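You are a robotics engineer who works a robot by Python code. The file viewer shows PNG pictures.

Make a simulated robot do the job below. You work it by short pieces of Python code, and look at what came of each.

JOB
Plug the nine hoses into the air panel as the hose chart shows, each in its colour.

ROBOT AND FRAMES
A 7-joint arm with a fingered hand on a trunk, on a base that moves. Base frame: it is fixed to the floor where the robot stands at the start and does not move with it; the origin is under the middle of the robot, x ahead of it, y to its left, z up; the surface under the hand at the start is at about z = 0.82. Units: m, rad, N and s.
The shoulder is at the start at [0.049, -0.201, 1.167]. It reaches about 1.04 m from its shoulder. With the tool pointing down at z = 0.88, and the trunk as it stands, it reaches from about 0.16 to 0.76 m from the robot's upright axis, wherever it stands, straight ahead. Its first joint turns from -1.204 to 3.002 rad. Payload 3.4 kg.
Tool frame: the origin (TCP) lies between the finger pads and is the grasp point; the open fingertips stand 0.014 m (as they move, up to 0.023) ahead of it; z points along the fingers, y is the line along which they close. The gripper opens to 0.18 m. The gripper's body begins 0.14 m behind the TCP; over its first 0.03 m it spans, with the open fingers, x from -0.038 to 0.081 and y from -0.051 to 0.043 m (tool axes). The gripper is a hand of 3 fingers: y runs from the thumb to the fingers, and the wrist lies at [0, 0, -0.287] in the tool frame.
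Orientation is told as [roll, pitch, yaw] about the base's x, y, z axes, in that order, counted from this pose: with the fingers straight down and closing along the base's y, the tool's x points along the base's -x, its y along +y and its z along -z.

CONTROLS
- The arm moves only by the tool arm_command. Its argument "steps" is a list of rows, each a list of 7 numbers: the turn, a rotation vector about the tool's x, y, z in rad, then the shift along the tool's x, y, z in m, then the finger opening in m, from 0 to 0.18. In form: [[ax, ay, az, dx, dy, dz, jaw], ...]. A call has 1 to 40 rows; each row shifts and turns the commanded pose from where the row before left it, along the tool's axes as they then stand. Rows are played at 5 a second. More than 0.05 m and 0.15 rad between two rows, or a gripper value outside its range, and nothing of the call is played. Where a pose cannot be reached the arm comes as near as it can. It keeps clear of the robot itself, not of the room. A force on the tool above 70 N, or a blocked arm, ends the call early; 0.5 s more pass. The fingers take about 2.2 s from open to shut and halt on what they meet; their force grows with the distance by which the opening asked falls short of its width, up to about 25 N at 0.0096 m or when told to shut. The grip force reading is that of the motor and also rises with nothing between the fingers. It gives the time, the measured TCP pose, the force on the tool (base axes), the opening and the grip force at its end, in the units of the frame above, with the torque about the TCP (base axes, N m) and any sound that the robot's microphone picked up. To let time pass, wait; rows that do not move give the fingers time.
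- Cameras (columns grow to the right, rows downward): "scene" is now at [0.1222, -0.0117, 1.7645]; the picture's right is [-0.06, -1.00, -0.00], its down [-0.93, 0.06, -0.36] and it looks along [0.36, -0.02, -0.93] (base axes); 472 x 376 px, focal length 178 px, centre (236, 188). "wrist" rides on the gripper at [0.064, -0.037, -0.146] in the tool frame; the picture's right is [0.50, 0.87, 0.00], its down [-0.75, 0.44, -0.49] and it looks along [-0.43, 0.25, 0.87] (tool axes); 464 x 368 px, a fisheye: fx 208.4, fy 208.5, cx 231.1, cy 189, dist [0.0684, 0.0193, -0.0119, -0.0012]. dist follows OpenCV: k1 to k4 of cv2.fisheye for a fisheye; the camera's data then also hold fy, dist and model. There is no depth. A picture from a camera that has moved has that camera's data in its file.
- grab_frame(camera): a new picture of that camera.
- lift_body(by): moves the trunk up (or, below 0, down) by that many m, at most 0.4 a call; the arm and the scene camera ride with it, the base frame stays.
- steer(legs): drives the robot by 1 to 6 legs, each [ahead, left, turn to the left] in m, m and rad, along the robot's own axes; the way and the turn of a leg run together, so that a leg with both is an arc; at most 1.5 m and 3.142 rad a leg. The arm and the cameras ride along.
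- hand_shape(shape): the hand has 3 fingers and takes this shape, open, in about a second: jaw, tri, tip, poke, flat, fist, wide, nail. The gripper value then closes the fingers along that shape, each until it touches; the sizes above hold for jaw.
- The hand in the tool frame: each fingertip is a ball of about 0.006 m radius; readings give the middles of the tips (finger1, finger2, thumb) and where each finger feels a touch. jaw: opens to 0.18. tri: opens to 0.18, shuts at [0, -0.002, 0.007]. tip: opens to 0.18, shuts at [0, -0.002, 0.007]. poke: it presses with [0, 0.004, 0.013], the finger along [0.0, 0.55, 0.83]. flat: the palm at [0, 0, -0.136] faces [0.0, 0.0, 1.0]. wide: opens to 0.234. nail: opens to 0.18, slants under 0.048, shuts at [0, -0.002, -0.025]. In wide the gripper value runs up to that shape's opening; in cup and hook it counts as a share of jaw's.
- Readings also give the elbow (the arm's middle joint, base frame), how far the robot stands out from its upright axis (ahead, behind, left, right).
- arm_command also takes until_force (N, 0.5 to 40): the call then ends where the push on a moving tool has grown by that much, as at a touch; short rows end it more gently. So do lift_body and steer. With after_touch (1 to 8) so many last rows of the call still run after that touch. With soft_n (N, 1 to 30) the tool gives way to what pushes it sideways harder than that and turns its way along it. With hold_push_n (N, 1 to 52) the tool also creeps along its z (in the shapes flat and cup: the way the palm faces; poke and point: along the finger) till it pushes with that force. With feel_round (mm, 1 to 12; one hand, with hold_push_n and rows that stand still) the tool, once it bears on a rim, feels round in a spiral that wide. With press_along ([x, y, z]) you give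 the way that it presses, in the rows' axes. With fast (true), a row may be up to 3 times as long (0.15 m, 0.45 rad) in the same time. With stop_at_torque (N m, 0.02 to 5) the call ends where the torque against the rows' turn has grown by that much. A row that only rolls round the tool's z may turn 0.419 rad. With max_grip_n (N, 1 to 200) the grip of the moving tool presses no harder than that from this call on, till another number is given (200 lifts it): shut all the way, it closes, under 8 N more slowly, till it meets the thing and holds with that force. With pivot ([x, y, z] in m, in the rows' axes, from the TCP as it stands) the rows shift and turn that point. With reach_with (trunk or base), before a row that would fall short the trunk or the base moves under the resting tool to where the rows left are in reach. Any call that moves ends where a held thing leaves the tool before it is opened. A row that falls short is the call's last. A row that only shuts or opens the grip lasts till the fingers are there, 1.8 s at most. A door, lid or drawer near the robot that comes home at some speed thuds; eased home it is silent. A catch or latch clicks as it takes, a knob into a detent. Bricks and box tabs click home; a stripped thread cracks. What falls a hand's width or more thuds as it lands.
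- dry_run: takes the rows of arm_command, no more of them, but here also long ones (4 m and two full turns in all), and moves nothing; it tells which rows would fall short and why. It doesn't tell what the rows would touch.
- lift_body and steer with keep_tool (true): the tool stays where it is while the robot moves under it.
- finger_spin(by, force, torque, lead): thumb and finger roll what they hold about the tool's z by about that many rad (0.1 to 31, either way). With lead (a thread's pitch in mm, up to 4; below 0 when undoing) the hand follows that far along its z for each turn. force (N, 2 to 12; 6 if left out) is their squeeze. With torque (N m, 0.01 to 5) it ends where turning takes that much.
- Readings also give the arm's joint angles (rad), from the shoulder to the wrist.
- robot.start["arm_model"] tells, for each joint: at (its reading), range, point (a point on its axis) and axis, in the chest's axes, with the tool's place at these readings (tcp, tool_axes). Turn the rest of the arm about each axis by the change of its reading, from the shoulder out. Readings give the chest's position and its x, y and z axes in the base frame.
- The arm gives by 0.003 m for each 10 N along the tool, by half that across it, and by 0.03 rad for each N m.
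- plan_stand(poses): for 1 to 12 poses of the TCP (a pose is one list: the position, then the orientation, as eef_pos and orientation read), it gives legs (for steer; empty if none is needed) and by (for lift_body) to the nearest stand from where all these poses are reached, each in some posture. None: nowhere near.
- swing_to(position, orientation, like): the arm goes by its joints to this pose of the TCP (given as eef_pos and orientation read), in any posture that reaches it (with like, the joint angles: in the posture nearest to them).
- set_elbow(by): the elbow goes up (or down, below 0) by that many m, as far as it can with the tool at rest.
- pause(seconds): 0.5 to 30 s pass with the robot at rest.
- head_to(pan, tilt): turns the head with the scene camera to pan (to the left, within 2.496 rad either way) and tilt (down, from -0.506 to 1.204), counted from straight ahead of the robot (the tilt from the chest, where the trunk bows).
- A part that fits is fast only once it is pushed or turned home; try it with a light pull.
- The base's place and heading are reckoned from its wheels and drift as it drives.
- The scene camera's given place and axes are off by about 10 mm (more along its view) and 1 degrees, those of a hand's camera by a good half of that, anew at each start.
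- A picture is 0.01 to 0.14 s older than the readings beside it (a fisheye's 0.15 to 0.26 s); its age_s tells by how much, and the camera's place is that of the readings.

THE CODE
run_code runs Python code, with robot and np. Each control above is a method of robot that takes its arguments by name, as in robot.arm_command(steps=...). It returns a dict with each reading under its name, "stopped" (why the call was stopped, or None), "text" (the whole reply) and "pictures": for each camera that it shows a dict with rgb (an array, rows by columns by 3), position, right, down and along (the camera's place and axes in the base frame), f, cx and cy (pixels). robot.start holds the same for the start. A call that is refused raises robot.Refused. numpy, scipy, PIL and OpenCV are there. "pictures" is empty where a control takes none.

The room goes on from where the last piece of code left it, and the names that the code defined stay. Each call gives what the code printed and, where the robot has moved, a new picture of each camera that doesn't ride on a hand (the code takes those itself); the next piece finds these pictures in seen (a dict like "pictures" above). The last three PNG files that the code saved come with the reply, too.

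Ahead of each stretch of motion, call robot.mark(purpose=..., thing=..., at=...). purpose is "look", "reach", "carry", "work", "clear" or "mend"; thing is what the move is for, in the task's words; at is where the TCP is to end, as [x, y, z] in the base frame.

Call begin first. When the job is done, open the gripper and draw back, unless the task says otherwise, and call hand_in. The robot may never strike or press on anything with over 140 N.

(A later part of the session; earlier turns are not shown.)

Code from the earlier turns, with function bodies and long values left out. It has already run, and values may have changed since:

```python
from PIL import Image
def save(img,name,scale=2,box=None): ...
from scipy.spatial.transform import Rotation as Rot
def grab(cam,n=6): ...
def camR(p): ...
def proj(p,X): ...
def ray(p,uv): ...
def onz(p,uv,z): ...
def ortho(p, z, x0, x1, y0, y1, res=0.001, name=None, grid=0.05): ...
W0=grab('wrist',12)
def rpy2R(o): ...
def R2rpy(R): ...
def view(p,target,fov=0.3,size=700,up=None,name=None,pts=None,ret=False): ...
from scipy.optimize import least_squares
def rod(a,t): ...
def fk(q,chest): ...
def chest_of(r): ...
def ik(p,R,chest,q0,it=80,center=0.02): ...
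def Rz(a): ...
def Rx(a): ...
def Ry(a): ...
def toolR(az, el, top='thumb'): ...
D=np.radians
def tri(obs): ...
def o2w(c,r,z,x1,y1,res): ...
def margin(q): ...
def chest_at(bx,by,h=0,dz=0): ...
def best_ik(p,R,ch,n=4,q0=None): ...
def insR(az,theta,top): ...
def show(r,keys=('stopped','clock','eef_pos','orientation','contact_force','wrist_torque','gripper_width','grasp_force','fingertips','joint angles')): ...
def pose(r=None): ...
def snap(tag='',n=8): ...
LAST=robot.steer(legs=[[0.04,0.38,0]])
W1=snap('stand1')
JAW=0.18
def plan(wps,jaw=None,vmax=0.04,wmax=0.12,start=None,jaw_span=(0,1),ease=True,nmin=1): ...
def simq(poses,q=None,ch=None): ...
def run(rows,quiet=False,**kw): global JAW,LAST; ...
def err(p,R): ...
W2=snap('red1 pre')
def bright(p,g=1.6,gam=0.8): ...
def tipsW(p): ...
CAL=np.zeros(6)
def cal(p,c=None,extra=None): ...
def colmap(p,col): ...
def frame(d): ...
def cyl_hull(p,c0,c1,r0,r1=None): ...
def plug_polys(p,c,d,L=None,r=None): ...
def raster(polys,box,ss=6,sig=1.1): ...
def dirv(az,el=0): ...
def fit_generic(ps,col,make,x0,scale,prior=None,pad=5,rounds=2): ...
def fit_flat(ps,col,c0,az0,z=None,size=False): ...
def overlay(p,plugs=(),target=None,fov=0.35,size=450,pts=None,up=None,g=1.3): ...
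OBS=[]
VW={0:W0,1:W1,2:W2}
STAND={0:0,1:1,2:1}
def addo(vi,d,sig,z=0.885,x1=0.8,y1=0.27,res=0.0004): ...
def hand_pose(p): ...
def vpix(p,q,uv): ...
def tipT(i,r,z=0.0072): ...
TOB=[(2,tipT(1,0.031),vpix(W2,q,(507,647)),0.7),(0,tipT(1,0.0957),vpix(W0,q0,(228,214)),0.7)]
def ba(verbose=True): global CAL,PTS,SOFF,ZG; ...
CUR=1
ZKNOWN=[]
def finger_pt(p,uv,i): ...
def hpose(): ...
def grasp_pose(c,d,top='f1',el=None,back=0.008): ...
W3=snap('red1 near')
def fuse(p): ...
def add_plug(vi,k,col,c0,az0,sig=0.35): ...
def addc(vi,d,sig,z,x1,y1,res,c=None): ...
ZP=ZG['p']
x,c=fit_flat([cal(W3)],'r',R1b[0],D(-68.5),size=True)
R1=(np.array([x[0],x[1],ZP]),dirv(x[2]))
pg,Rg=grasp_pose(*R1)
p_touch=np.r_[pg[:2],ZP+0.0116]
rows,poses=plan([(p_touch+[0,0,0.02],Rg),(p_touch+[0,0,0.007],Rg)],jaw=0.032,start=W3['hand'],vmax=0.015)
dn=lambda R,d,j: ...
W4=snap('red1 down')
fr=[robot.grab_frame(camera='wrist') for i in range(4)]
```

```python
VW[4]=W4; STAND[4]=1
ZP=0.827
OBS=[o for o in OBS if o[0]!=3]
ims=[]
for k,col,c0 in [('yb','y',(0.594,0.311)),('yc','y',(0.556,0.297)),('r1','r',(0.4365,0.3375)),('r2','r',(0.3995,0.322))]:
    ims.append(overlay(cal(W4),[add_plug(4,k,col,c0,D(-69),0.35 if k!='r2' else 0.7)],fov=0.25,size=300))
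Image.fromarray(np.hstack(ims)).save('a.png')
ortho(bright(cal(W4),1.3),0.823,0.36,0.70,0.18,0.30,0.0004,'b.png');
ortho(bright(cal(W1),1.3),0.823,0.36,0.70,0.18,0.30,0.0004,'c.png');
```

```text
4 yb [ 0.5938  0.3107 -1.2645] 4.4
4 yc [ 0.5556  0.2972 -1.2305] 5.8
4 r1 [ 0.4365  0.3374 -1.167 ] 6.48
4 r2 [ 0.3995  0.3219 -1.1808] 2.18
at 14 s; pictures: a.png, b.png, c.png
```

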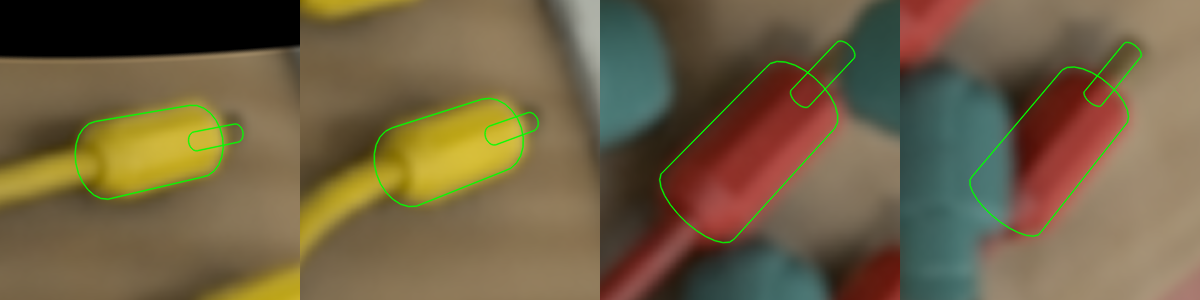

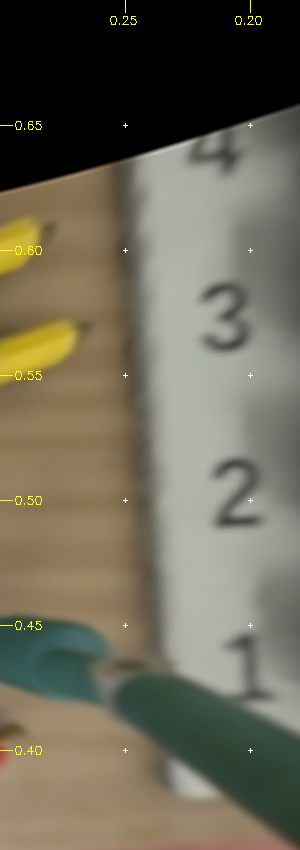

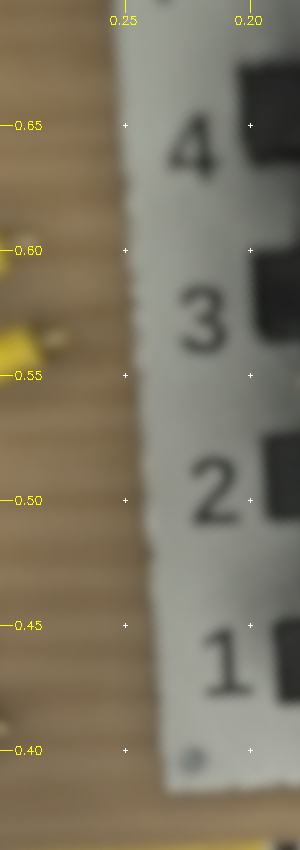

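```python
addc(4,{'s2':(236,493),'s3':(225,317)},0.5,0.823,0.70,0.30,0.0004)
import inspect
VSIG={2:4.0,1:1.5}
def ba(verbose=True):
    global CAL,PTS,SOFF,ZG,VADJ
    names=sorted({o[1] for o in OBS}); 
    grp=lambda k:'v' if k[0] in '1234' else 'c' if k in('LR','SR','PR','CR','LF','SF','PF','CF') else 's' if k[0]=='s' else k if k in('P','REG') else 'p'
    gs=sorted({grp(k) for k in names}); z0={'v':0.88,'c':0.883,'s':0.826,'P':0.88,'REG':0.88,'p':0.827}
    vs=sorted({o[0] for o in OBS}); sts=sorted({STAND[v] for v in vs}-{CUR})
    x0=np.r_[CAL,np.zeros(3*len(sts)),[z0[g] for g in gs],np.zeros(6*len(vs))]
    P0=[]
    for k in names:
        o=[o for o in OBS if o[1]==k][-1]; P0+=list(onz(cal(VW[o[0]]),o[2],z0[grp(k)])[:2])
    n0=len(x0); x0=np.r_[x0,P0]
    byv={v:[o for o in OBS if o[0]==v] for v in vs}
    def unpack(x):
        c=x[:6]; so={s:x[6+3*i:9+3*i] for i,s in enumerate(sts)}; so[CUR]=np.zeros(3); j=6+3*len(sts)
        zg=dict(zip(gs,x[j:j+len(gs)])); j+=len(gs); ve={v:x[j+6*i:j+6*i+6] for i,v in enumerate(vs)}
        pts={k:np.array([x[n0+2*i],x[n0+2*i+1],zg[grp(k)]]) for i,k in enumerate(names)}
        return c,so,zg,ve,pts
    def res(x,detail=False):
        c,so,zg,ve,pts=unpack(x); cams={v:cal(VW[v],c,ve[v]) for v in vs}; r=[]
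        for v in vs:
            ob=byv[v]; s=so[STAND[v]]
            X=np.array([pts[o[1]] for o in ob]); X=(X-[0.55,0,0])@Rz(s[2]).T+[0.55+s[0],s[1],0]
            e=(proj(cams[v],X)-np.array([o[2] for o in ob]))
            if detail: print('view',v,VW[v].get('tag'),'rms px',np.sqrt((e**2).mean()).round(2),'max',ob[np.abs(e).max(1).argmax()][1],np.abs(e).max().round(2),'adj',(ve[v]*1000).round(1))
            k=VSIG.get(v,1.0)
            r+=list((e/np.array([o[3] for o in ob])[:,None]).ravel()); r+=list(ve[v][:3]/0.0006/k)+list(ve[v][3:]/0.0014/k)
        for v,t,uv,sg in TOB:
            T,R=hand_pose(VW[v]); e=proj(cal(VW[v],c),T+R@t)-uv; r+=list(e/sg)
            if detail: print(' tip',e.round(2))
        r+=list(c[:3]/[0.004,0.004,0.007])+list(c[3:]/0.008)
        for s in sts: r+=list(so[s]/[0.01,0.01,0.01])
        for g in ('P','REG'):
            if g in zg: r.append((zg[g]-zg['v'])/0.01)
        for g,zv,sg in ZKNOWN: r.append((zg[g]-zv)/sg)
        return np.array(r)
    s=least_squares(res,x0,x_scale=0.001,loss='soft_l1',f_scale=2)
    CAL,SOFF,ZG,VADJ,PTS=unpack(s.x)
    if verbose:
        res(s.x,True); sd=np.sqrt(np.diag(np.linalg.inv(s.jac.T@s.jac)))
        print('CAL mm/mrad',(CAL*1000).round(1),'+-',(sd[:6]*1000).round(1)); print('stands',{k:(v*1000).round(1) for k,v in SOFF.items()}); print({k:round(float(v),4) for k,v in ZG.items()},(sd[6+3*len(sts):][:len(gs)]*1000).round(1))
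        print({k:tuple(v[:2].round(4).tolist()) for k,v in PTS.items()})
ZKNOWN=[('p',0.8272,0.001)]
ba()
ZP=ZG['p']
x,c=fit_flat([cal(W4)],'r',(0.4365,0.3375),D(-68),size=True); print(x.round(4),np.degrees(x[2]).round(1),c)
```

```text
view 0 None rms px 0.18 max 4B 0.44 adj [-0.   0.   0.1 -0.1  0.1  0.1]
view 1 stand1 rms px 0.1 max ya 0.28 adj [ 0.1 -0.6 -0.7 -0.3  0.1 -1.2]
view 2 red1 pre rms px 0.15 max yc 0.42 adj [-0.6 -0.3  0.4 -2.  -0.2 -0.1]
view 4 red1 down rms px 0.11 max r2 0.25 adj [-0.   0.3 -0.1  0.2  0.2  0.4]
 tip [ 0.62 -0.22]
 tip [-0.09  0.38]
CAL mm/mrad [ -1.9   1.  -12.1   4.9   1.5  -4.6] +- [1.  1.  1.6 3.2 3.7 4.5]
stands {0: array([ 1.7, -0.2, -3.4]), 1: array([0., 0., 0.])}
{'P': 0.8821, 'REG': 0.8821, 'c': 0.8846, 'p': 0.8277, 's': 0.8274, 'v': 0.8821} [10.1 10.1  1.6  0.9  1.2  1.3]
{'1A': (0.4483, 0.1273), '1B': (0.4517, 0.0777), '2A': (0.5157, 0.1324), '2B': (0.5195, 0.0825), '3A': (0.583, 0.1367), '3B': (0.5863, 0.0868), '4A': (0.651, 0.1414), '4B': (0.6542, 0.0908), 'CF': (0.6698, -0.1362), 'CR': (0.6601, -0.0167), 'LF': (0.6021, -0.1407), 'LR': (0.5936, -0.022), 'P': (0.7175, 0.1212), 'PF': (0.4674, -0.1501), 'PR': (0.4592, -0.0308), 'REG': (0.7299, -0.0125), 'SF': (0.5349, -0.1453), 'SR': (0.5265, -0.0264), 'r1': (0.4368, 0.3384), 'r2': (0.4001, 0.3224), 's2': (0.5024, 0.2129), 's3': (0.5705, 0.2176), 's4': (0.6384, 0.2216), 'sFL': (0.7362, 0.2449), 'sFR': (0.7698, -0.2149), 'sNL': (0.3966, 0.2217), 'ya': (0.6246, 0.3881), 'yb': (0.5928, 0.3128), 'yc': (0.5551, 0.2993), 'yd': (0.6627, 0.3994)}
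[ 0.4365  0.3386 -1.1637  0.0292  0.0078] -66.7 3.9558575642108913
at 14 s; pictures: none, as the robot has not moved
```

```python
BL,BR=0.028,0.0077
R1=(np.array([x[0],x[1],ZP]),dirv(x[2]))
T,R=W4['hand']; tgt=R1[0]-0.008*R1[1]; dxy=np.r_[tgt[:2]-T[:2],0]; print(dxy)
mv=lambda R,d,j: [0,0,0,*[float(v) for v in R.T@np.array(d,float)],float(j)]
still=lambda j=None: [0,0,0,0,0,0,float(JAW if j is None else j)]
rows=[mv(R,dxy+[0,0,-0.0005],0.028),mv(R,[0,0,-0.001],0.022),mv(R,[0,0,-0.001],0.016),still(0.0),still(0.0),still(0.0)]
run(rows)
W5=fuse(snap('red1 grip'))
Image.fromarray(overlay(cal(W5),[R1],fov=0.6,size=900,pts=[(t,0.006) for t in tipsW(W5)])).save('a.png')
```

```text
[-0.00279563 -0.00206336  0.        ]
clock: 15.5
eef_pos: [0.4341, 0.3485, 0.8418]
orientation: [0.447, 0.649, 2.626]
contact_force: [1.0, 4.8, 11.3]
mean force: [-0.07, 2.92, 10.53]
wrist_torque: [-0.01, -0.02, -0.02]
gripper_width: 0.003
grasp_force: 5.9
fingertips: [[0.012, 0.007, 0.0071], [-0.0029, 0.0096, 0.0095], [-0.0002, -0.0071, 0.0077]]
touch: [-, [-0.0038, 0.0069, 0.0148], [-0.0022, -0.0053, 0.0098]]
joint angles: [2.039, -0.201, -2.18, 1.784, -1.415, 1.618, 0.904]
joints allow a turn about the tool's z of: [2.094, -3.84]
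at 15 s; pictures: scene, a.png
```

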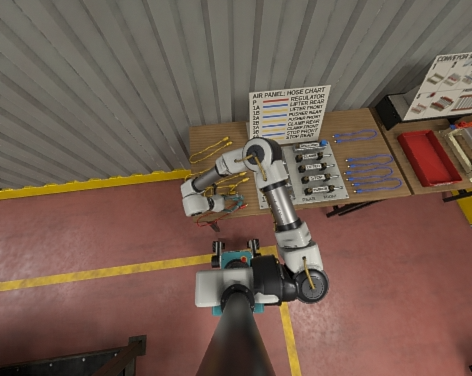

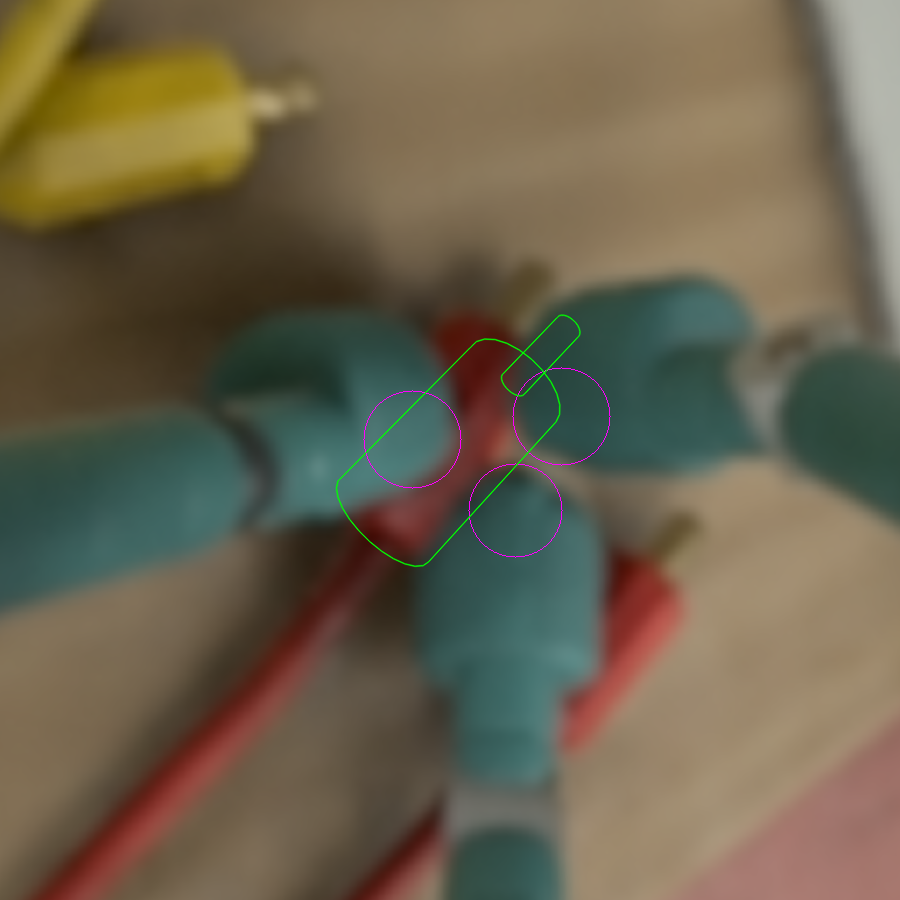

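```python
def gf(r=None,top='f1'):
    # fingertips and touches: forward, left, height
    r=r or LAST; T,R=pose(r); z=R[:,2]; h=np.r_[z[:2],0]; h/=np.linalg.norm(h); l=np.cross([0,0,1.],h)
    f=lambda t:(np.array([(R@t)@h,(R@t)@l,(T+R@t)[2]-0.82])*1000).round(1).tolist()
    print(' tips',[f(np.array(t)) for t in r['fingertips']],'r',[round(float(np.hypot(*t[:2]))*1000,1) for t in r['fingertips']])
    print(' touch',r.get('touch'),'F',r.get('mean force',r['contact_force']),'w',r['gripper_width'],'grip',r['grasp_force'],'tcp',T)
gf()
robot.mark(purpose='mend',thing='red hose, first plug',at=[float(v) for v in W5['hand'][0]])
run([still(0.033),still(0.033),still(0.033)]); gf()
W6=fuse(snap('red1 reopen'))
x,c=fit_flat([cal(W6)],'r',(0.438,0.3385),D(-62),size=False); print(x.round(4),np.degrees(x[2]).round(1),c)
R1=(np.array([x[0],x[1],ZP]),dirv(x[2]))
Image.fromarray(overlay(cal(W6),[R1],fov=0.6,size=900,pts=[(t,0.006) for t in tipsW(W6)])).save('a.png')
```

```text
tips [[14.9, -0.1, 26.4], [8.2, -9.8, 16.5], [2.7, 6.1, 13.7]] r [13.9, 10.0, 7.1]
 touch [None, [-0.0038, 0.0069, 0.0148], [-0.0022, -0.0053, 0.0098]] F [-0.07, 2.92, 10.53] w 0.003 grip 5.9 tcp [0.4341 0.3485 0.8418]
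clock: 17.4
eef_pos: [0.4345, 0.3471, 0.8404]
orientation: [0.447, 0.646, 2.627]
contact_force: [0.3, 0.2, 0.0]
mean force: [0.33, -0.26, 0.29]
wrist_torque: [0.01, 0.01, -0.02]
gripper_width: 0.032
grasp_force: 0.0
fingertips: [[0.0198, 0.0115, 0.0069], [-0.018, 0.0125, 0.0068], [0.0002, -0.0229, 0.0066]]
joint angles: [2.04, -0.199, -2.178, 1.785, -1.414, 1.618, 0.902]
joints allow a turn about the tool's z of: [2.094, -3.84]
 tips [[21.3, -0.1, 31.3], [-2.0, -19.8, 9.0], [-3.5, 20.0, 7.9]] r [22.9, 21.9, 22.9]
 touch None F [0.33, -0.26, 0.29] w 0.032 grip 0.0 tcp [0.4345 0.3471 0.8404]
[ 0.3965  0.3284 -0.9084] -52.0 10.08708344578743
at 17 s; pictures: scene, a.png
```

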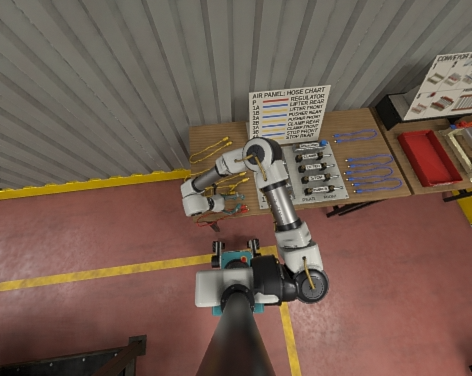

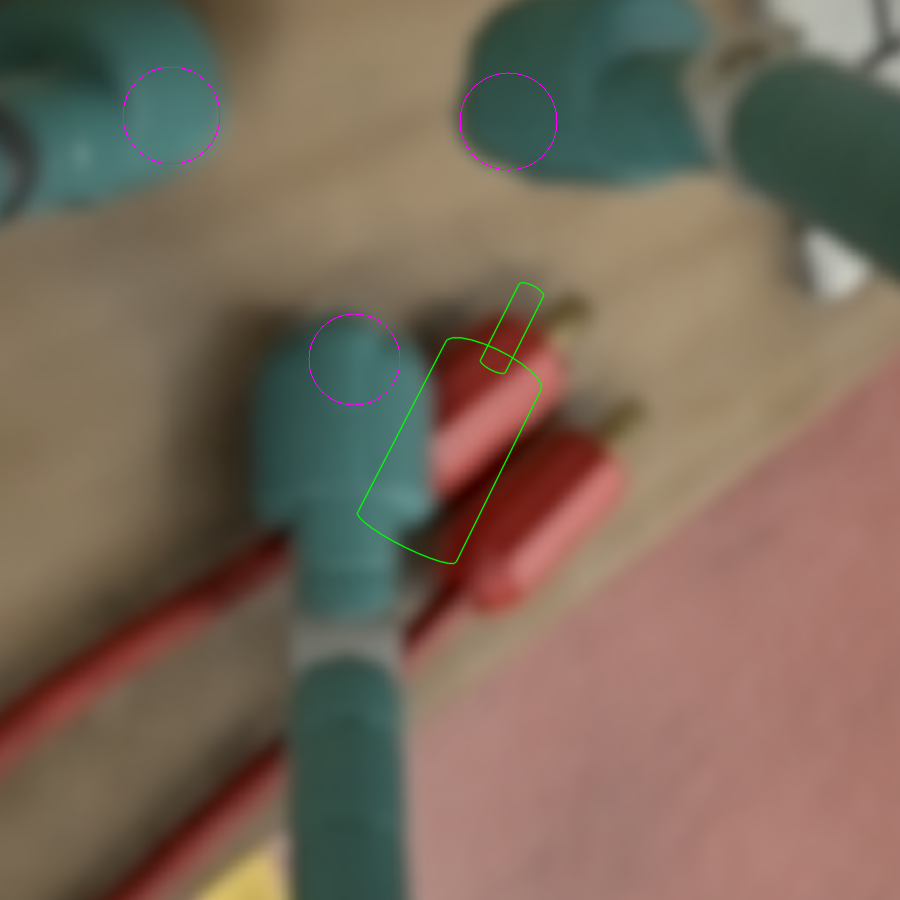

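```python
for p in (W4,W5,W6): print(p['tool'][0],hand_pose(p['raw'])[0].round(4),p['age_s'])
W6b=fuse(snap('again')); print(np.abs(W6b['rgb']-W6['rgb']).max(), hand_pose(W6b['raw'])[0].round(4))
save(bright(W6b,1.3)['rgb'],'w.png',2.5)
ortho(bright(cal(W6b),1.3),ZP,0.33,0.52,0.26,0.45,0.0002,'a.png',grid=0.02);
ortho(bright(cal(W5),1.3),ZP,0.33,0.52,0.26,0.45,0.0002,'b.png',grid=0.02);
```

```text
[0.436  0.3481 0.8407] [0.4363 0.3479 0.841 ] 0.258
[0.4341 0.3485 0.8418] [0.4349 0.3488 0.8418] 0.255
[0.4345 0.3471 0.8404] [0.4348 0.3477 0.8422] 0.254
8.5 [0.4348 0.3477 0.8422]
at 17 s; pictures: w.png, a.png, b.png
```

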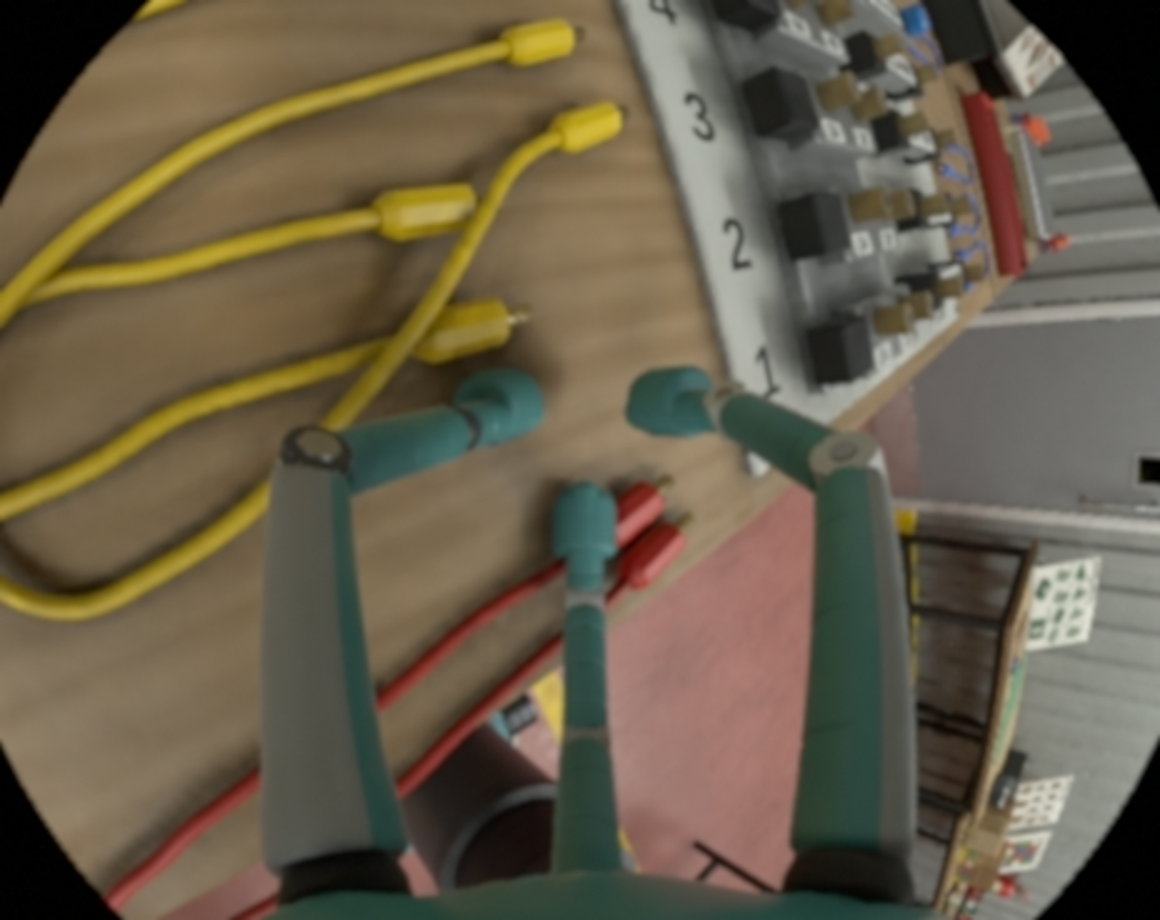

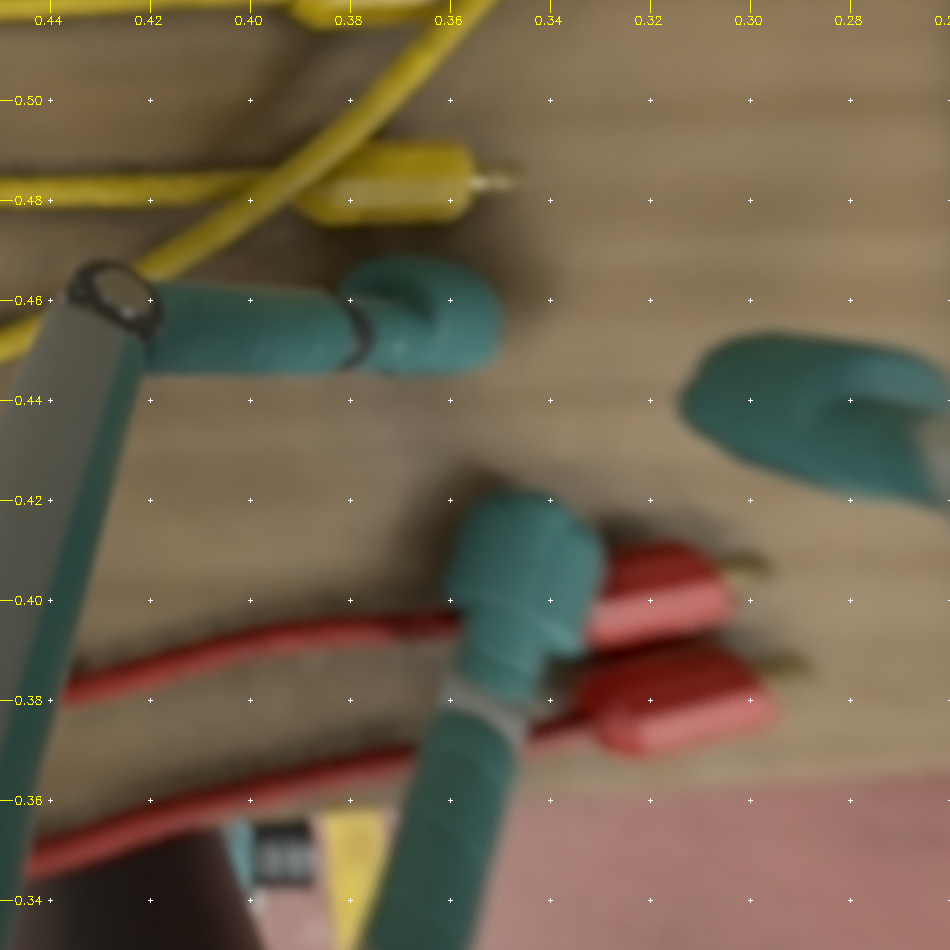

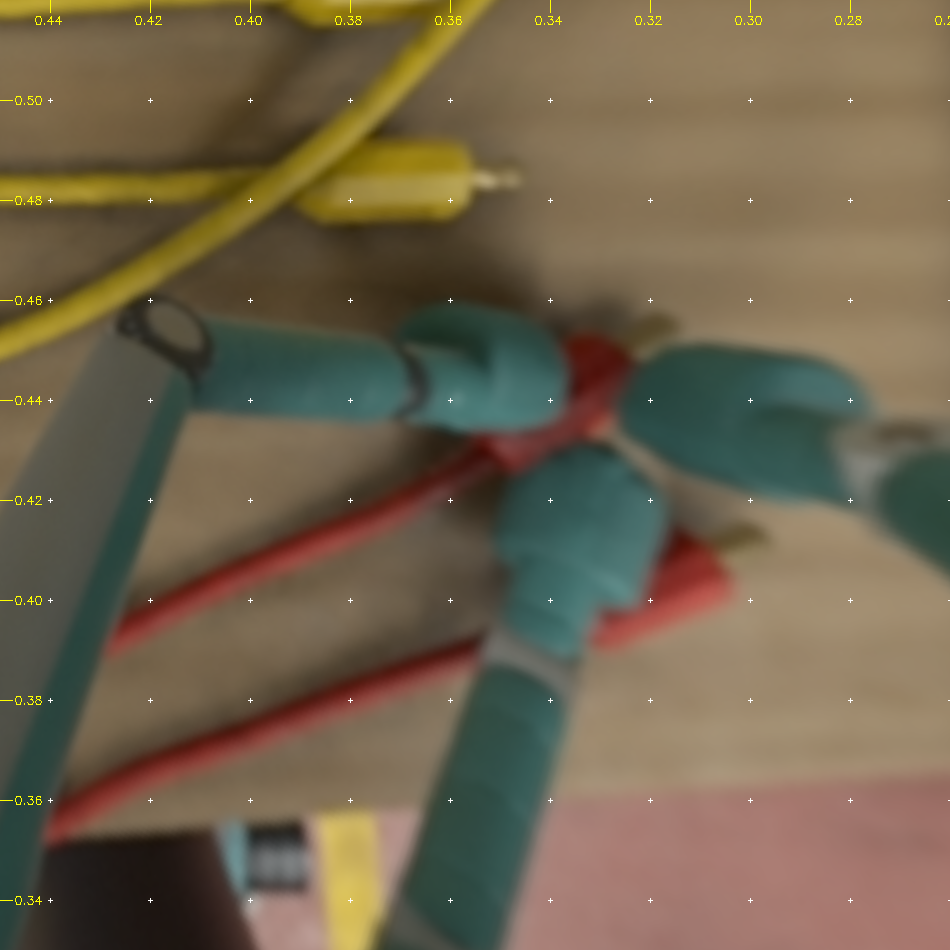

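```python
T,R=W6b['hand']
Rn=toolR(D(-85),D(52),'f1'); t2=Rn@tipT(1,0.0228,0.0068)
a=np.array([0.384,0.348,0.8290]); b=np.array([0.406,0.333,0.8290])
wps=[(T+[0.002,0.001,0.016],R),(a-t2+[0.001,0,0.018],Rn),(a-t2,Rn),(b-t2,Rn)]
rows,poses=plan(wps,start=(T,R),vmax=0.008,wmax=0.08)
print(len(rows))
for p,Rr in poses: print(((p+Rr@tipT(1,0.0228,0.0068))*1000).round(1),((p+Rr@tipT(2,0.0228,0.0068))*1000).round(1))
```

```text
15
[415.7 343.5 831. ] [452.3 358.2 831.1]
[416.6 343.9 836.5] [453.2 358.6 836.6]
[417.1 344.3 843.9] [453.7 359.  844. ]
[413.  345.4 845.3] [450.5 357.7 845.5]
[405.4 345.9 845.9] [443.6 356.2 846.1]
[397.9 346.3 846.3] [436.5 354.7 846.5]
[390.5 346.7 846.7] [429.5 353.1 846.8]
[385.1 347.8 847. ] [424.4 351.6 847. ]
[384.4 348.  840.3] [423.7 351.4 840.3]
[384.1 348.  832.9] [423.4 351.4 832.9]
[386.9 346.  829. ] [426.2 349.4 829. ]
[393.  341.7 829. ] [432.4 345.2 829. ]
[399.2 337.6 829. ] [438.5 341.  829. ]
[403.8 334.4 829. ] [443.2 337.9 829. ]
[406. 333. 829.] [445.3 336.4 829. ]
at 17 s; pictures: none, as the robot has not moved
```

```python
a[2]=b[2]=0.8284
rows1,_=plan([(T+[0.002,0.001,0.016],R),(a-t2+[0.001,0,0.018],Rn),(a-t2,Rn)],start=(T,R),vmax=0.008,wmax=0.08)
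rows2,_=plan([(b-t2,Rn)],start=(a-t2,Rn),vmax=0.007,ease=False)
robot.mark(purpose='mend',thing='red hose, first plug',at=[float(v) for v in b-t2])
run(rows1+rows2+[still(),still()]); gf()
W7=fuse(snap('red1 nudged')); print(W7['hand'][0],b-t2)
save(bright(W7,1.3)['rgb'],'w.png',2.5)
ortho(bright(cal(W7),1.3),ZP,0.33,0.52,0.26,0.45,0.0002,'a.png',grid=0.02);
```

```text
clock: 21.3
eef_pos: [0.4226, 0.3288, 0.8414]
orientation: [0.375, 0.557, 2.291]
contact_force: [-2.3, 1.5, 8.2]
mean force: [-2.58, 1.67, 7.8]
wrist_torque: [0.05, 0.06, 0.0]
gripper_width: 0.032
grasp_force: 0.1
fingertips: [[0.0198, 0.0115, 0.0069], [-0.0206, 0.0111, 0.0069], [-0.0007, -0.0228, 0.0073]]
touch: [-, [-0.0207, 0.0076, 0.0143], [-0.0043, -0.0241, 0.0141]]
joint angles: [2.014, -0.052, -2.173, 1.763, -1.312, 1.587, 1.007]
joints allow a turn about the tool's z of: [2.269, -4.014]
 tips [[22.3, 0.1, 30.0], [-5.3, -20.0, 8.5], [-5.1, 19.3, 8.2]] r [22.9, 23.4, 22.8]
 touch [None, [-0.0207, 0.0076, 0.0143], [-0.0043, -0.0241, 0.0141]] F [-2.58, 1.67, 7.8] w 0.032 grip 0.1 tcp [0.4226 0.3288 0.8414]
[0.42335731 0.32887258 0.84103854] [0.42608831 0.32994235 0.84077701]
at 21 s; pictures: scene, w.png, a.png
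```

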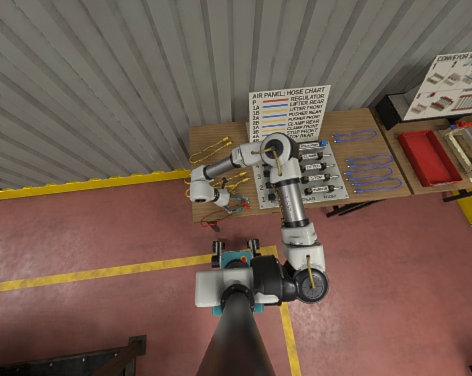

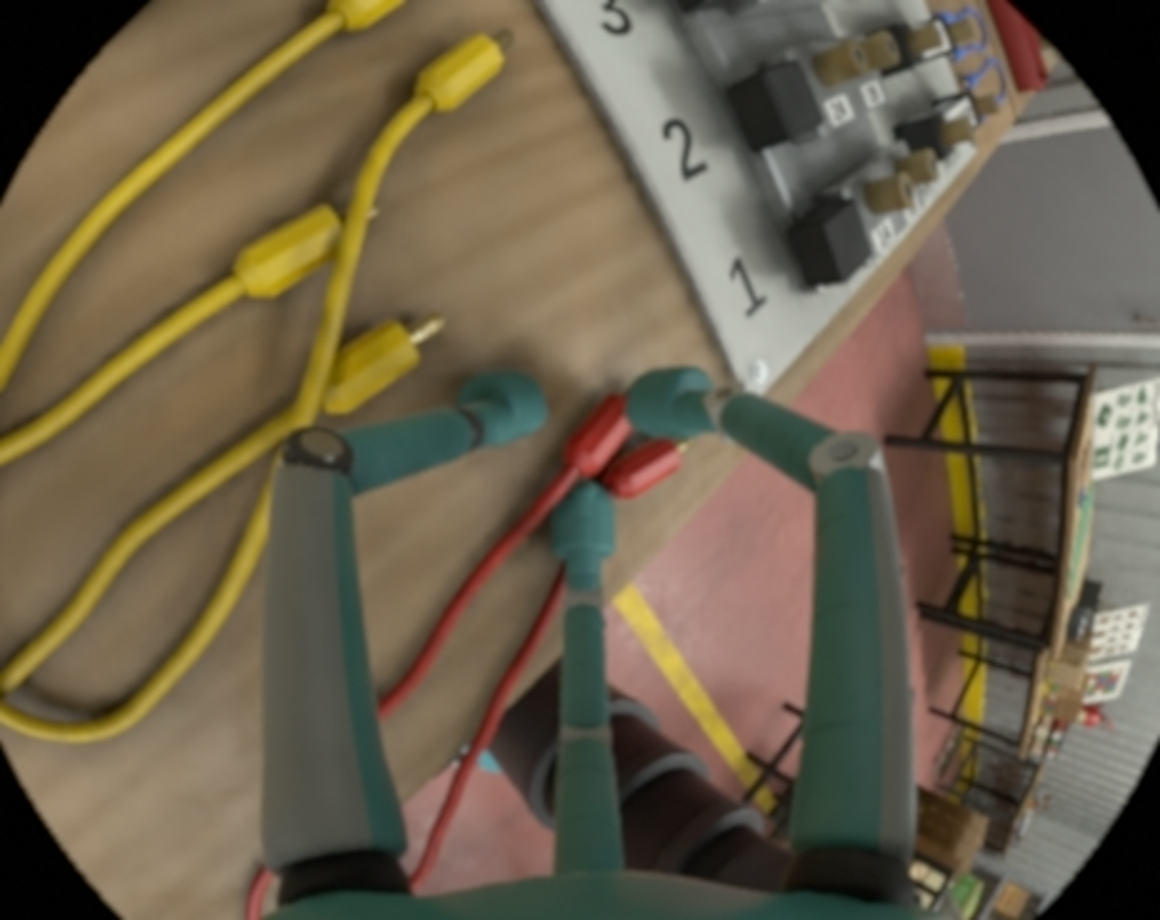

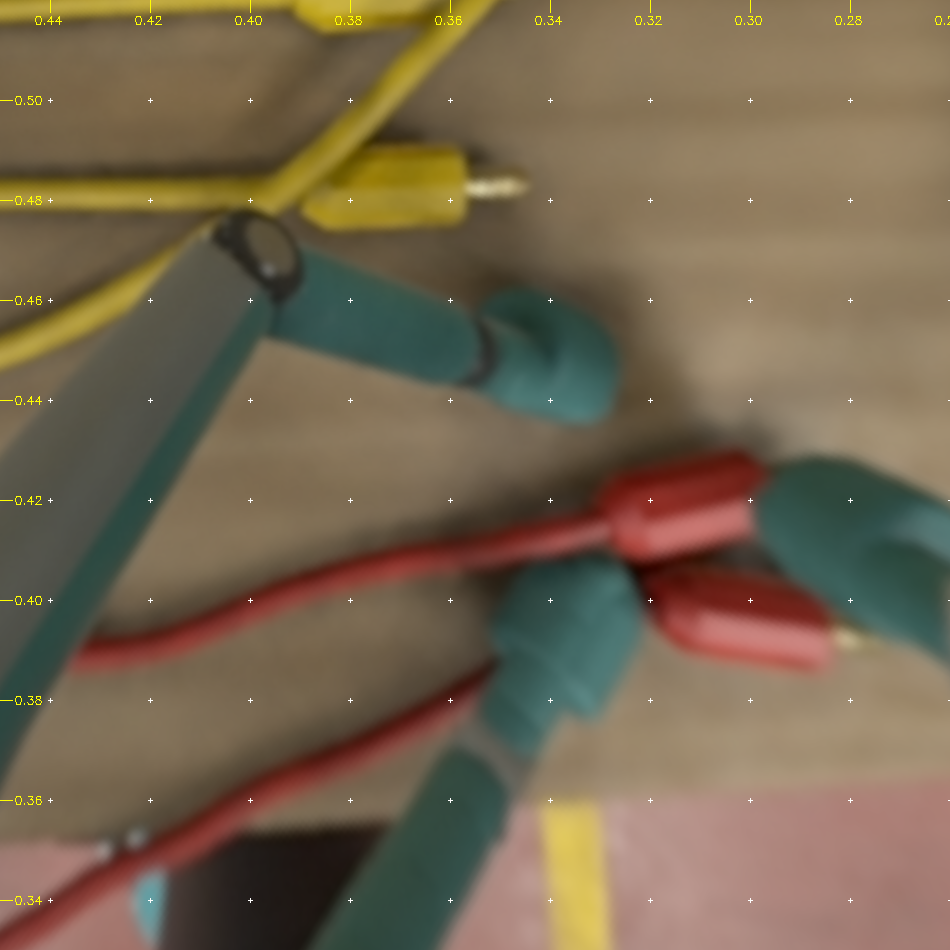

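```python
T,R=W7['hand']
robot.mark(purpose='mend',thing='red hose, first plug',at=[float(v) for v in T+[0.024,0,0.0045]])
rows=[mv(R,[0,0.001,0.0045],JAW),mv(R,[0.004,0,0],JAW),mv(R,[0.007,0,0],JAW),mv(R,[0.007,0,0],JAW),mv(R,[0.006,-0.001,0],JAW),still(),still()]
run(rows); gf()
W8=fuse(snap('red1 nudged2')); print(W8['hand'][0],T+[0.024,0,0.0045])
save(bright(W8,1.3)['rgb'],'w.png',2.5)
ortho(bright(cal(W8),1.3),ZP,0.33,0.52,0.24,0.43,0.0002,'a.png',grid=0.02);
```

```text
clock: 22.9
eef_pos: [0.4491, 0.3277, 0.8415]
orientation: [0.376, 0.56, 2.295]
contact_force: [0.1, 0.3, -0.5]
mean force: [-0.32, 0.17, -0.31]
wrist_torque: [0.04, -0.02, 0.02]
gripper_width: 0.0318
grasp_force: 0.1
fingertips: [[0.0198, 0.0115, 0.0069], [-0.0206, 0.0111, 0.0069], [-0.0001, -0.0241, 0.0075]]
joint angles: [2.012, -0.04, -2.18, 1.707, -1.325, 1.599, 0.942]
joints allow a turn about the tool's z of: [2.269, -3.84]
 tips [[22.3, 0.1, 30.2], [-5.3, -20.0, 8.6], [-5.0, 20.7, 8.0]] r [22.9, 23.4, 24.1]
 touch None F [-0.32, 0.17, -0.31] w 0.0318 grip 0.1 tcp [0.4491 0.3277 0.8415]
[0.44918571 0.32745252 0.84282079] [0.44735731 0.32887258 0.84553854]
at 23 s; pictures: scene, w.png, a.png
```

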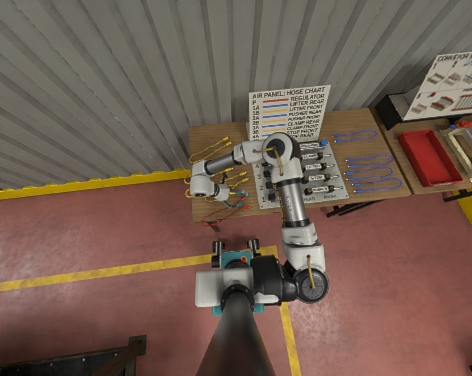

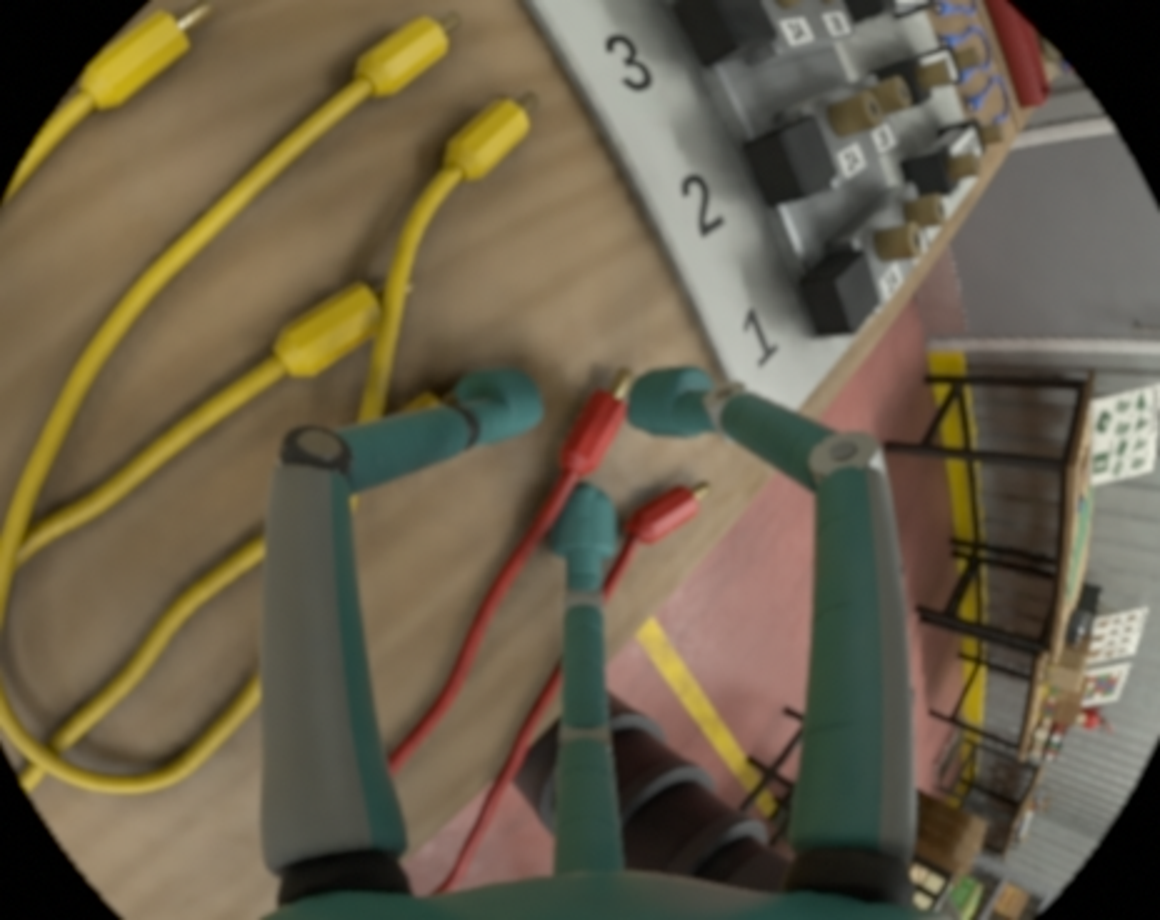

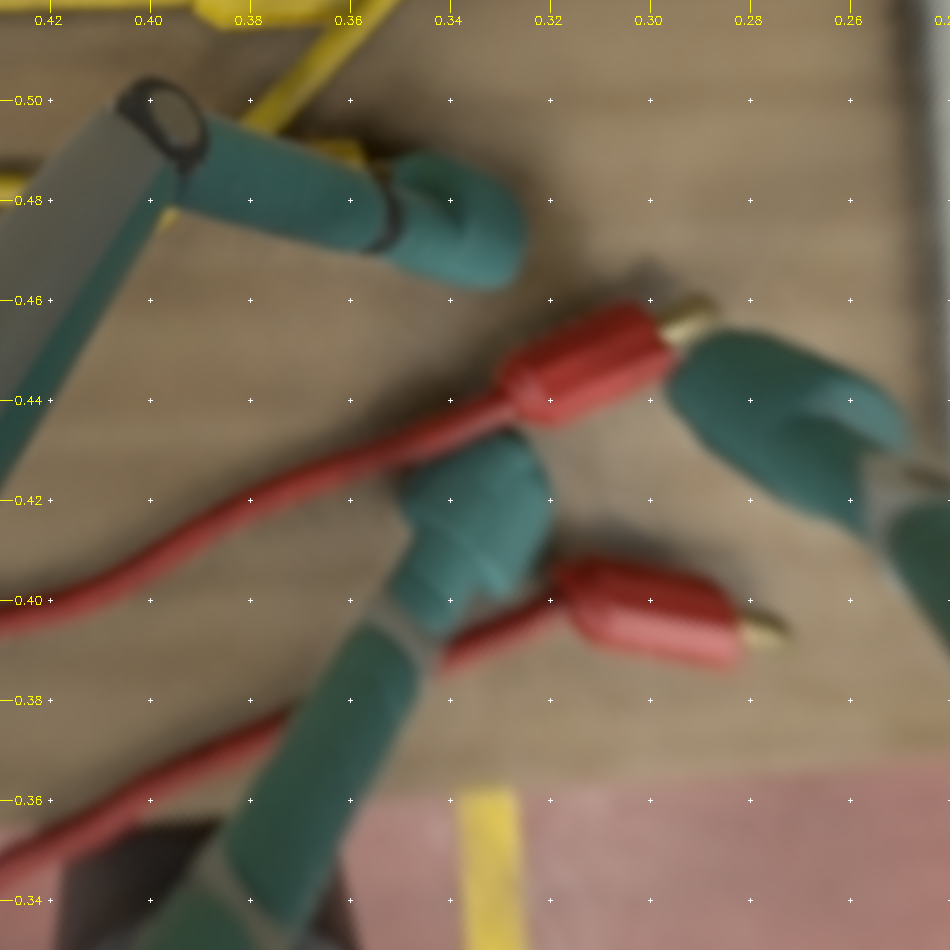

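```python
x,c=fit_flat([cal(W8)],'r',(0.4475,0.311),D(-66),size=True); print(x.round(4),np.degrees(x[2]).round(1),c)
R1=(np.array([x[0],x[1],ZP]),dirv(x[2]))
T,R=W8['hand']; Rg=toolR(x[2],D(52),'f1')
# side tips (true ball) are about 0.5 mm behind the TCP at contact
pg=R1[0]-0.0075*R1[1]; pg[2]=T[2]
robot.mark(purpose='reach',thing='red hose, first plug',at=[float(pg[0]),float(pg[1]),0.84])
rows,_=plan([(pg,Rg)],start=(T,R),vmax=0.005,wmax=0.1,ease=False,nmin=3)
rows+=[mv(Rg,[0,0,-0.0015],JAW),mv(Rg,[0,0,-0.0015],JAW),still(),still(),still()]
run(rows); gf()
W9=fuse(snap('red1 set')); print(W9['hand'][0],pg)
x,c=fit_flat([cal(W9)],'r',R1[0],x[2]); print(x.round(4),np.degrees(x[2]).round(1),c)
R1=(np.array([x[0],x[1],ZP]),dirv(x[2]))
def rel(p,c,d):
    T,R=p['hand']; z=R[:,2]; h=np.r_[z[:2],0]; h/=np.linalg.norm(h); l=np.cross([0,0,1.],h)
    print(' plug from TCP: fwd %.1f left %.1f mm, yaw %.1f deg'%((c-T)@h*1000,(c-T)@l*1000,np.degrees(np.arctan2(d@l,d@h))))
rel(W9,*R1)
Image.fromarray(overlay(cal(W9),[R1],fov=0.6,size=900,pts=[(t,0.006) for t in tipsW(W9)])).save('a.png')
```

```text
[ 0.4475  0.3134 -1.1391  0.0275  0.0074] -65.3 1.8471088814735412
clock: 25.3
eef_pos: [0.4445, 0.3198, 0.8402]
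orientation: [0.367, 0.564, 2.628]
contact_force: [1.3, 0.2, 3.9]
mean force: [1.25, 0.2, 4.3]
wrist_torque: [0.0, -0.08, -0.03]
gripper_width: 0.0334
grasp_force: 0.0
fingertips: [[0.0198, 0.0115, 0.0069], [-0.0194, 0.0109, 0.0071], [-0.0004, -0.0217, 0.0068]]
touch: [-, [-0.0206, 0.0082, 0.0143], [-0.0037, -0.0238, 0.0136]]
joint angles: [2.032, -0.054, -2.182, 1.885, -1.504, 1.529, 0.852]
joints allow a turn about the tool's z of: [2.094, -3.84]
 tips [[22.3, -0.2, 28.8], [-4.7, -19.1, 7.5], [-4.5, 18.7, 8.0]] r [22.9, 22.3, 21.7]
 touch [None, [-0.0206, 0.0082, 0.0143], [-0.0037, -0.0238, 0.0136]] F [1.25, 0.2, 4.3] w 0.0334 grip 0.0 tcp [0.4445 0.3198 0.8402]
[0.44480564 0.32046922 0.83983298] [0.44440831 0.32020611 0.84282079]
[ 0.4482  0.3132 -1.0707] -61.3 3.602886765003204
 plug from TCP: fwd 8.0 left 0.1 mm, yaw 3.9 deg
at 25 s; pictures: scene, a.png
```

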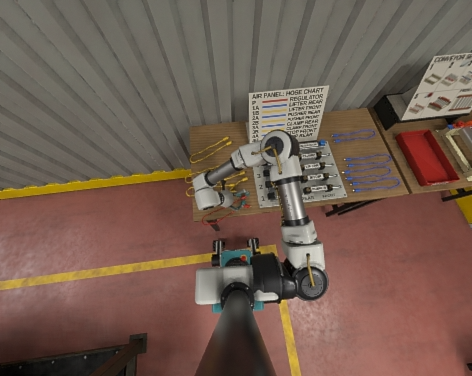

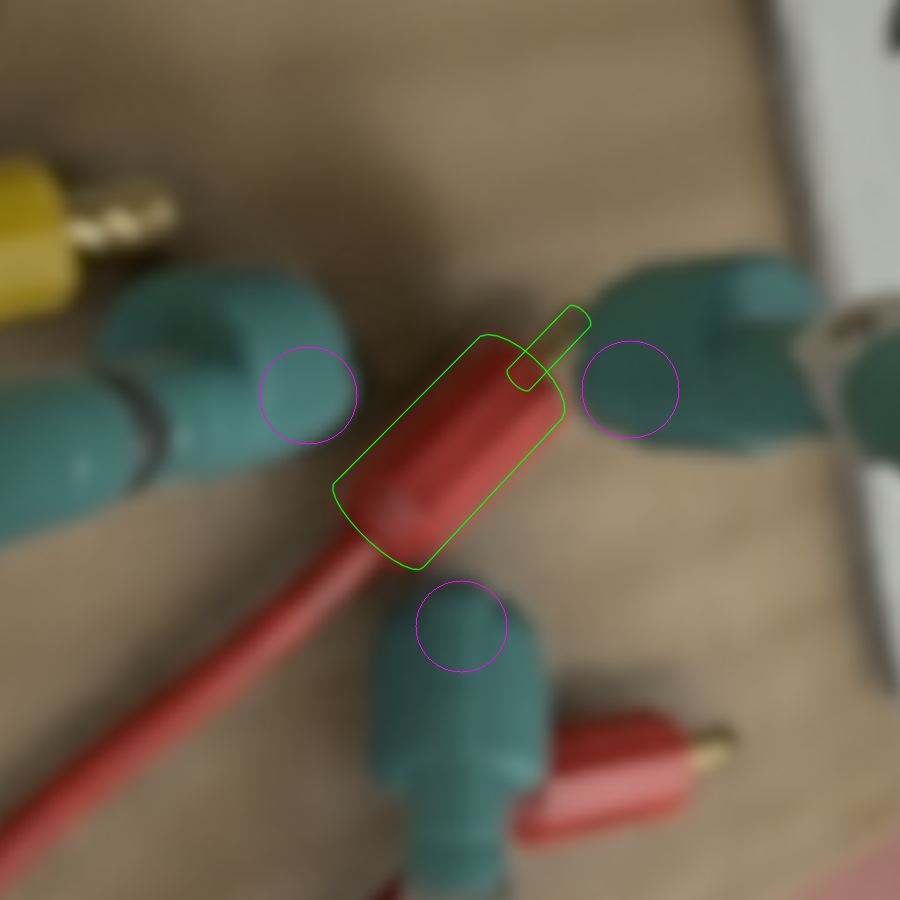

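```python
R=W9['hand'][1]
rows=[mv(R,[0,0,-0.0015],0.033),mv(R,[0,0,-0.0008],0.029),mv(R,[0,0,-0.0006],0.025),mv(R,[0,0,-0.0006],0.021),still(0.021),still(0.021)]
run(rows,quiet=True); gf()
Wa=fuse(snap('close 21'))
ia=overlay(cal(Wa),[R1],fov=0.45,size=700,pts=[(t,0.006) for t in tipsW(Wa)])
Image.fromarray(ia).save('a.png')
```

```text
tips [[21.1, -0.4, 27.2], [-3.4, -17.1, 7.6], [-3.4, 15.6, 8.5]] r [21.4, 19.9, 18.3]
 touch [None, [-0.0187, 0.0061, 0.0139], [-0.0049, -0.0198, 0.0139]] F [-0.5, -1.1, 5.8] w 0.0284 grip 0.2 tcp [0.444  0.3202 0.8396]
at 26 s; pictures: scene, a.png
```

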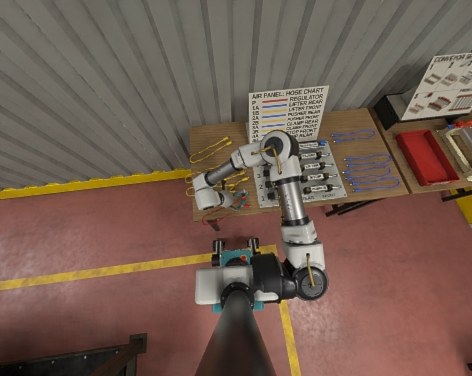

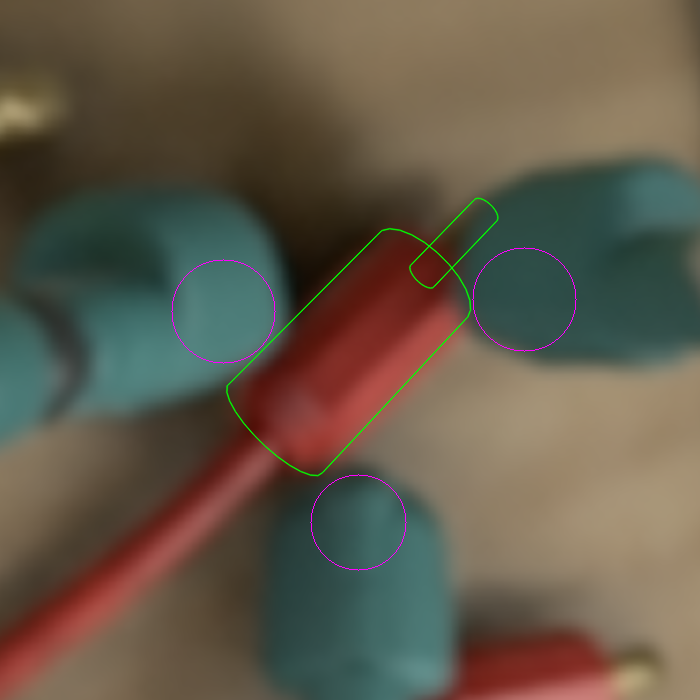

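```python
rows=[still(0.014),still(0.014),still(0.014)]
run(rows,quiet=True); gf(); print(LAST['clock'])
Wa=fuse(snap('close 14'))
ia=overlay(cal(Wa),[R1],fov=0.45,size=700,pts=[(t,0.006) for t in tipsW(Wa)])
Image.fromarray(ia).save('a.png')
```

```text
tips [[10.1, -0.3, 22.7], [-1.1, -12.6, 11.1], [-1.6, 9.5, 12.0]] r [9.9, 14.0, 11.2]
 touch [[0.0056, 0.0068, 0.0108], [-0.0108, 0.0056, 0.0069], [-0.0017, -0.007, 0.0053]] F [-0.17, -0.34, 4.27] w 0.0183 grip 11.2 tcp [0.4444 0.3199 0.8396]
27.6
at 28 s; pictures: scene, a.png
```

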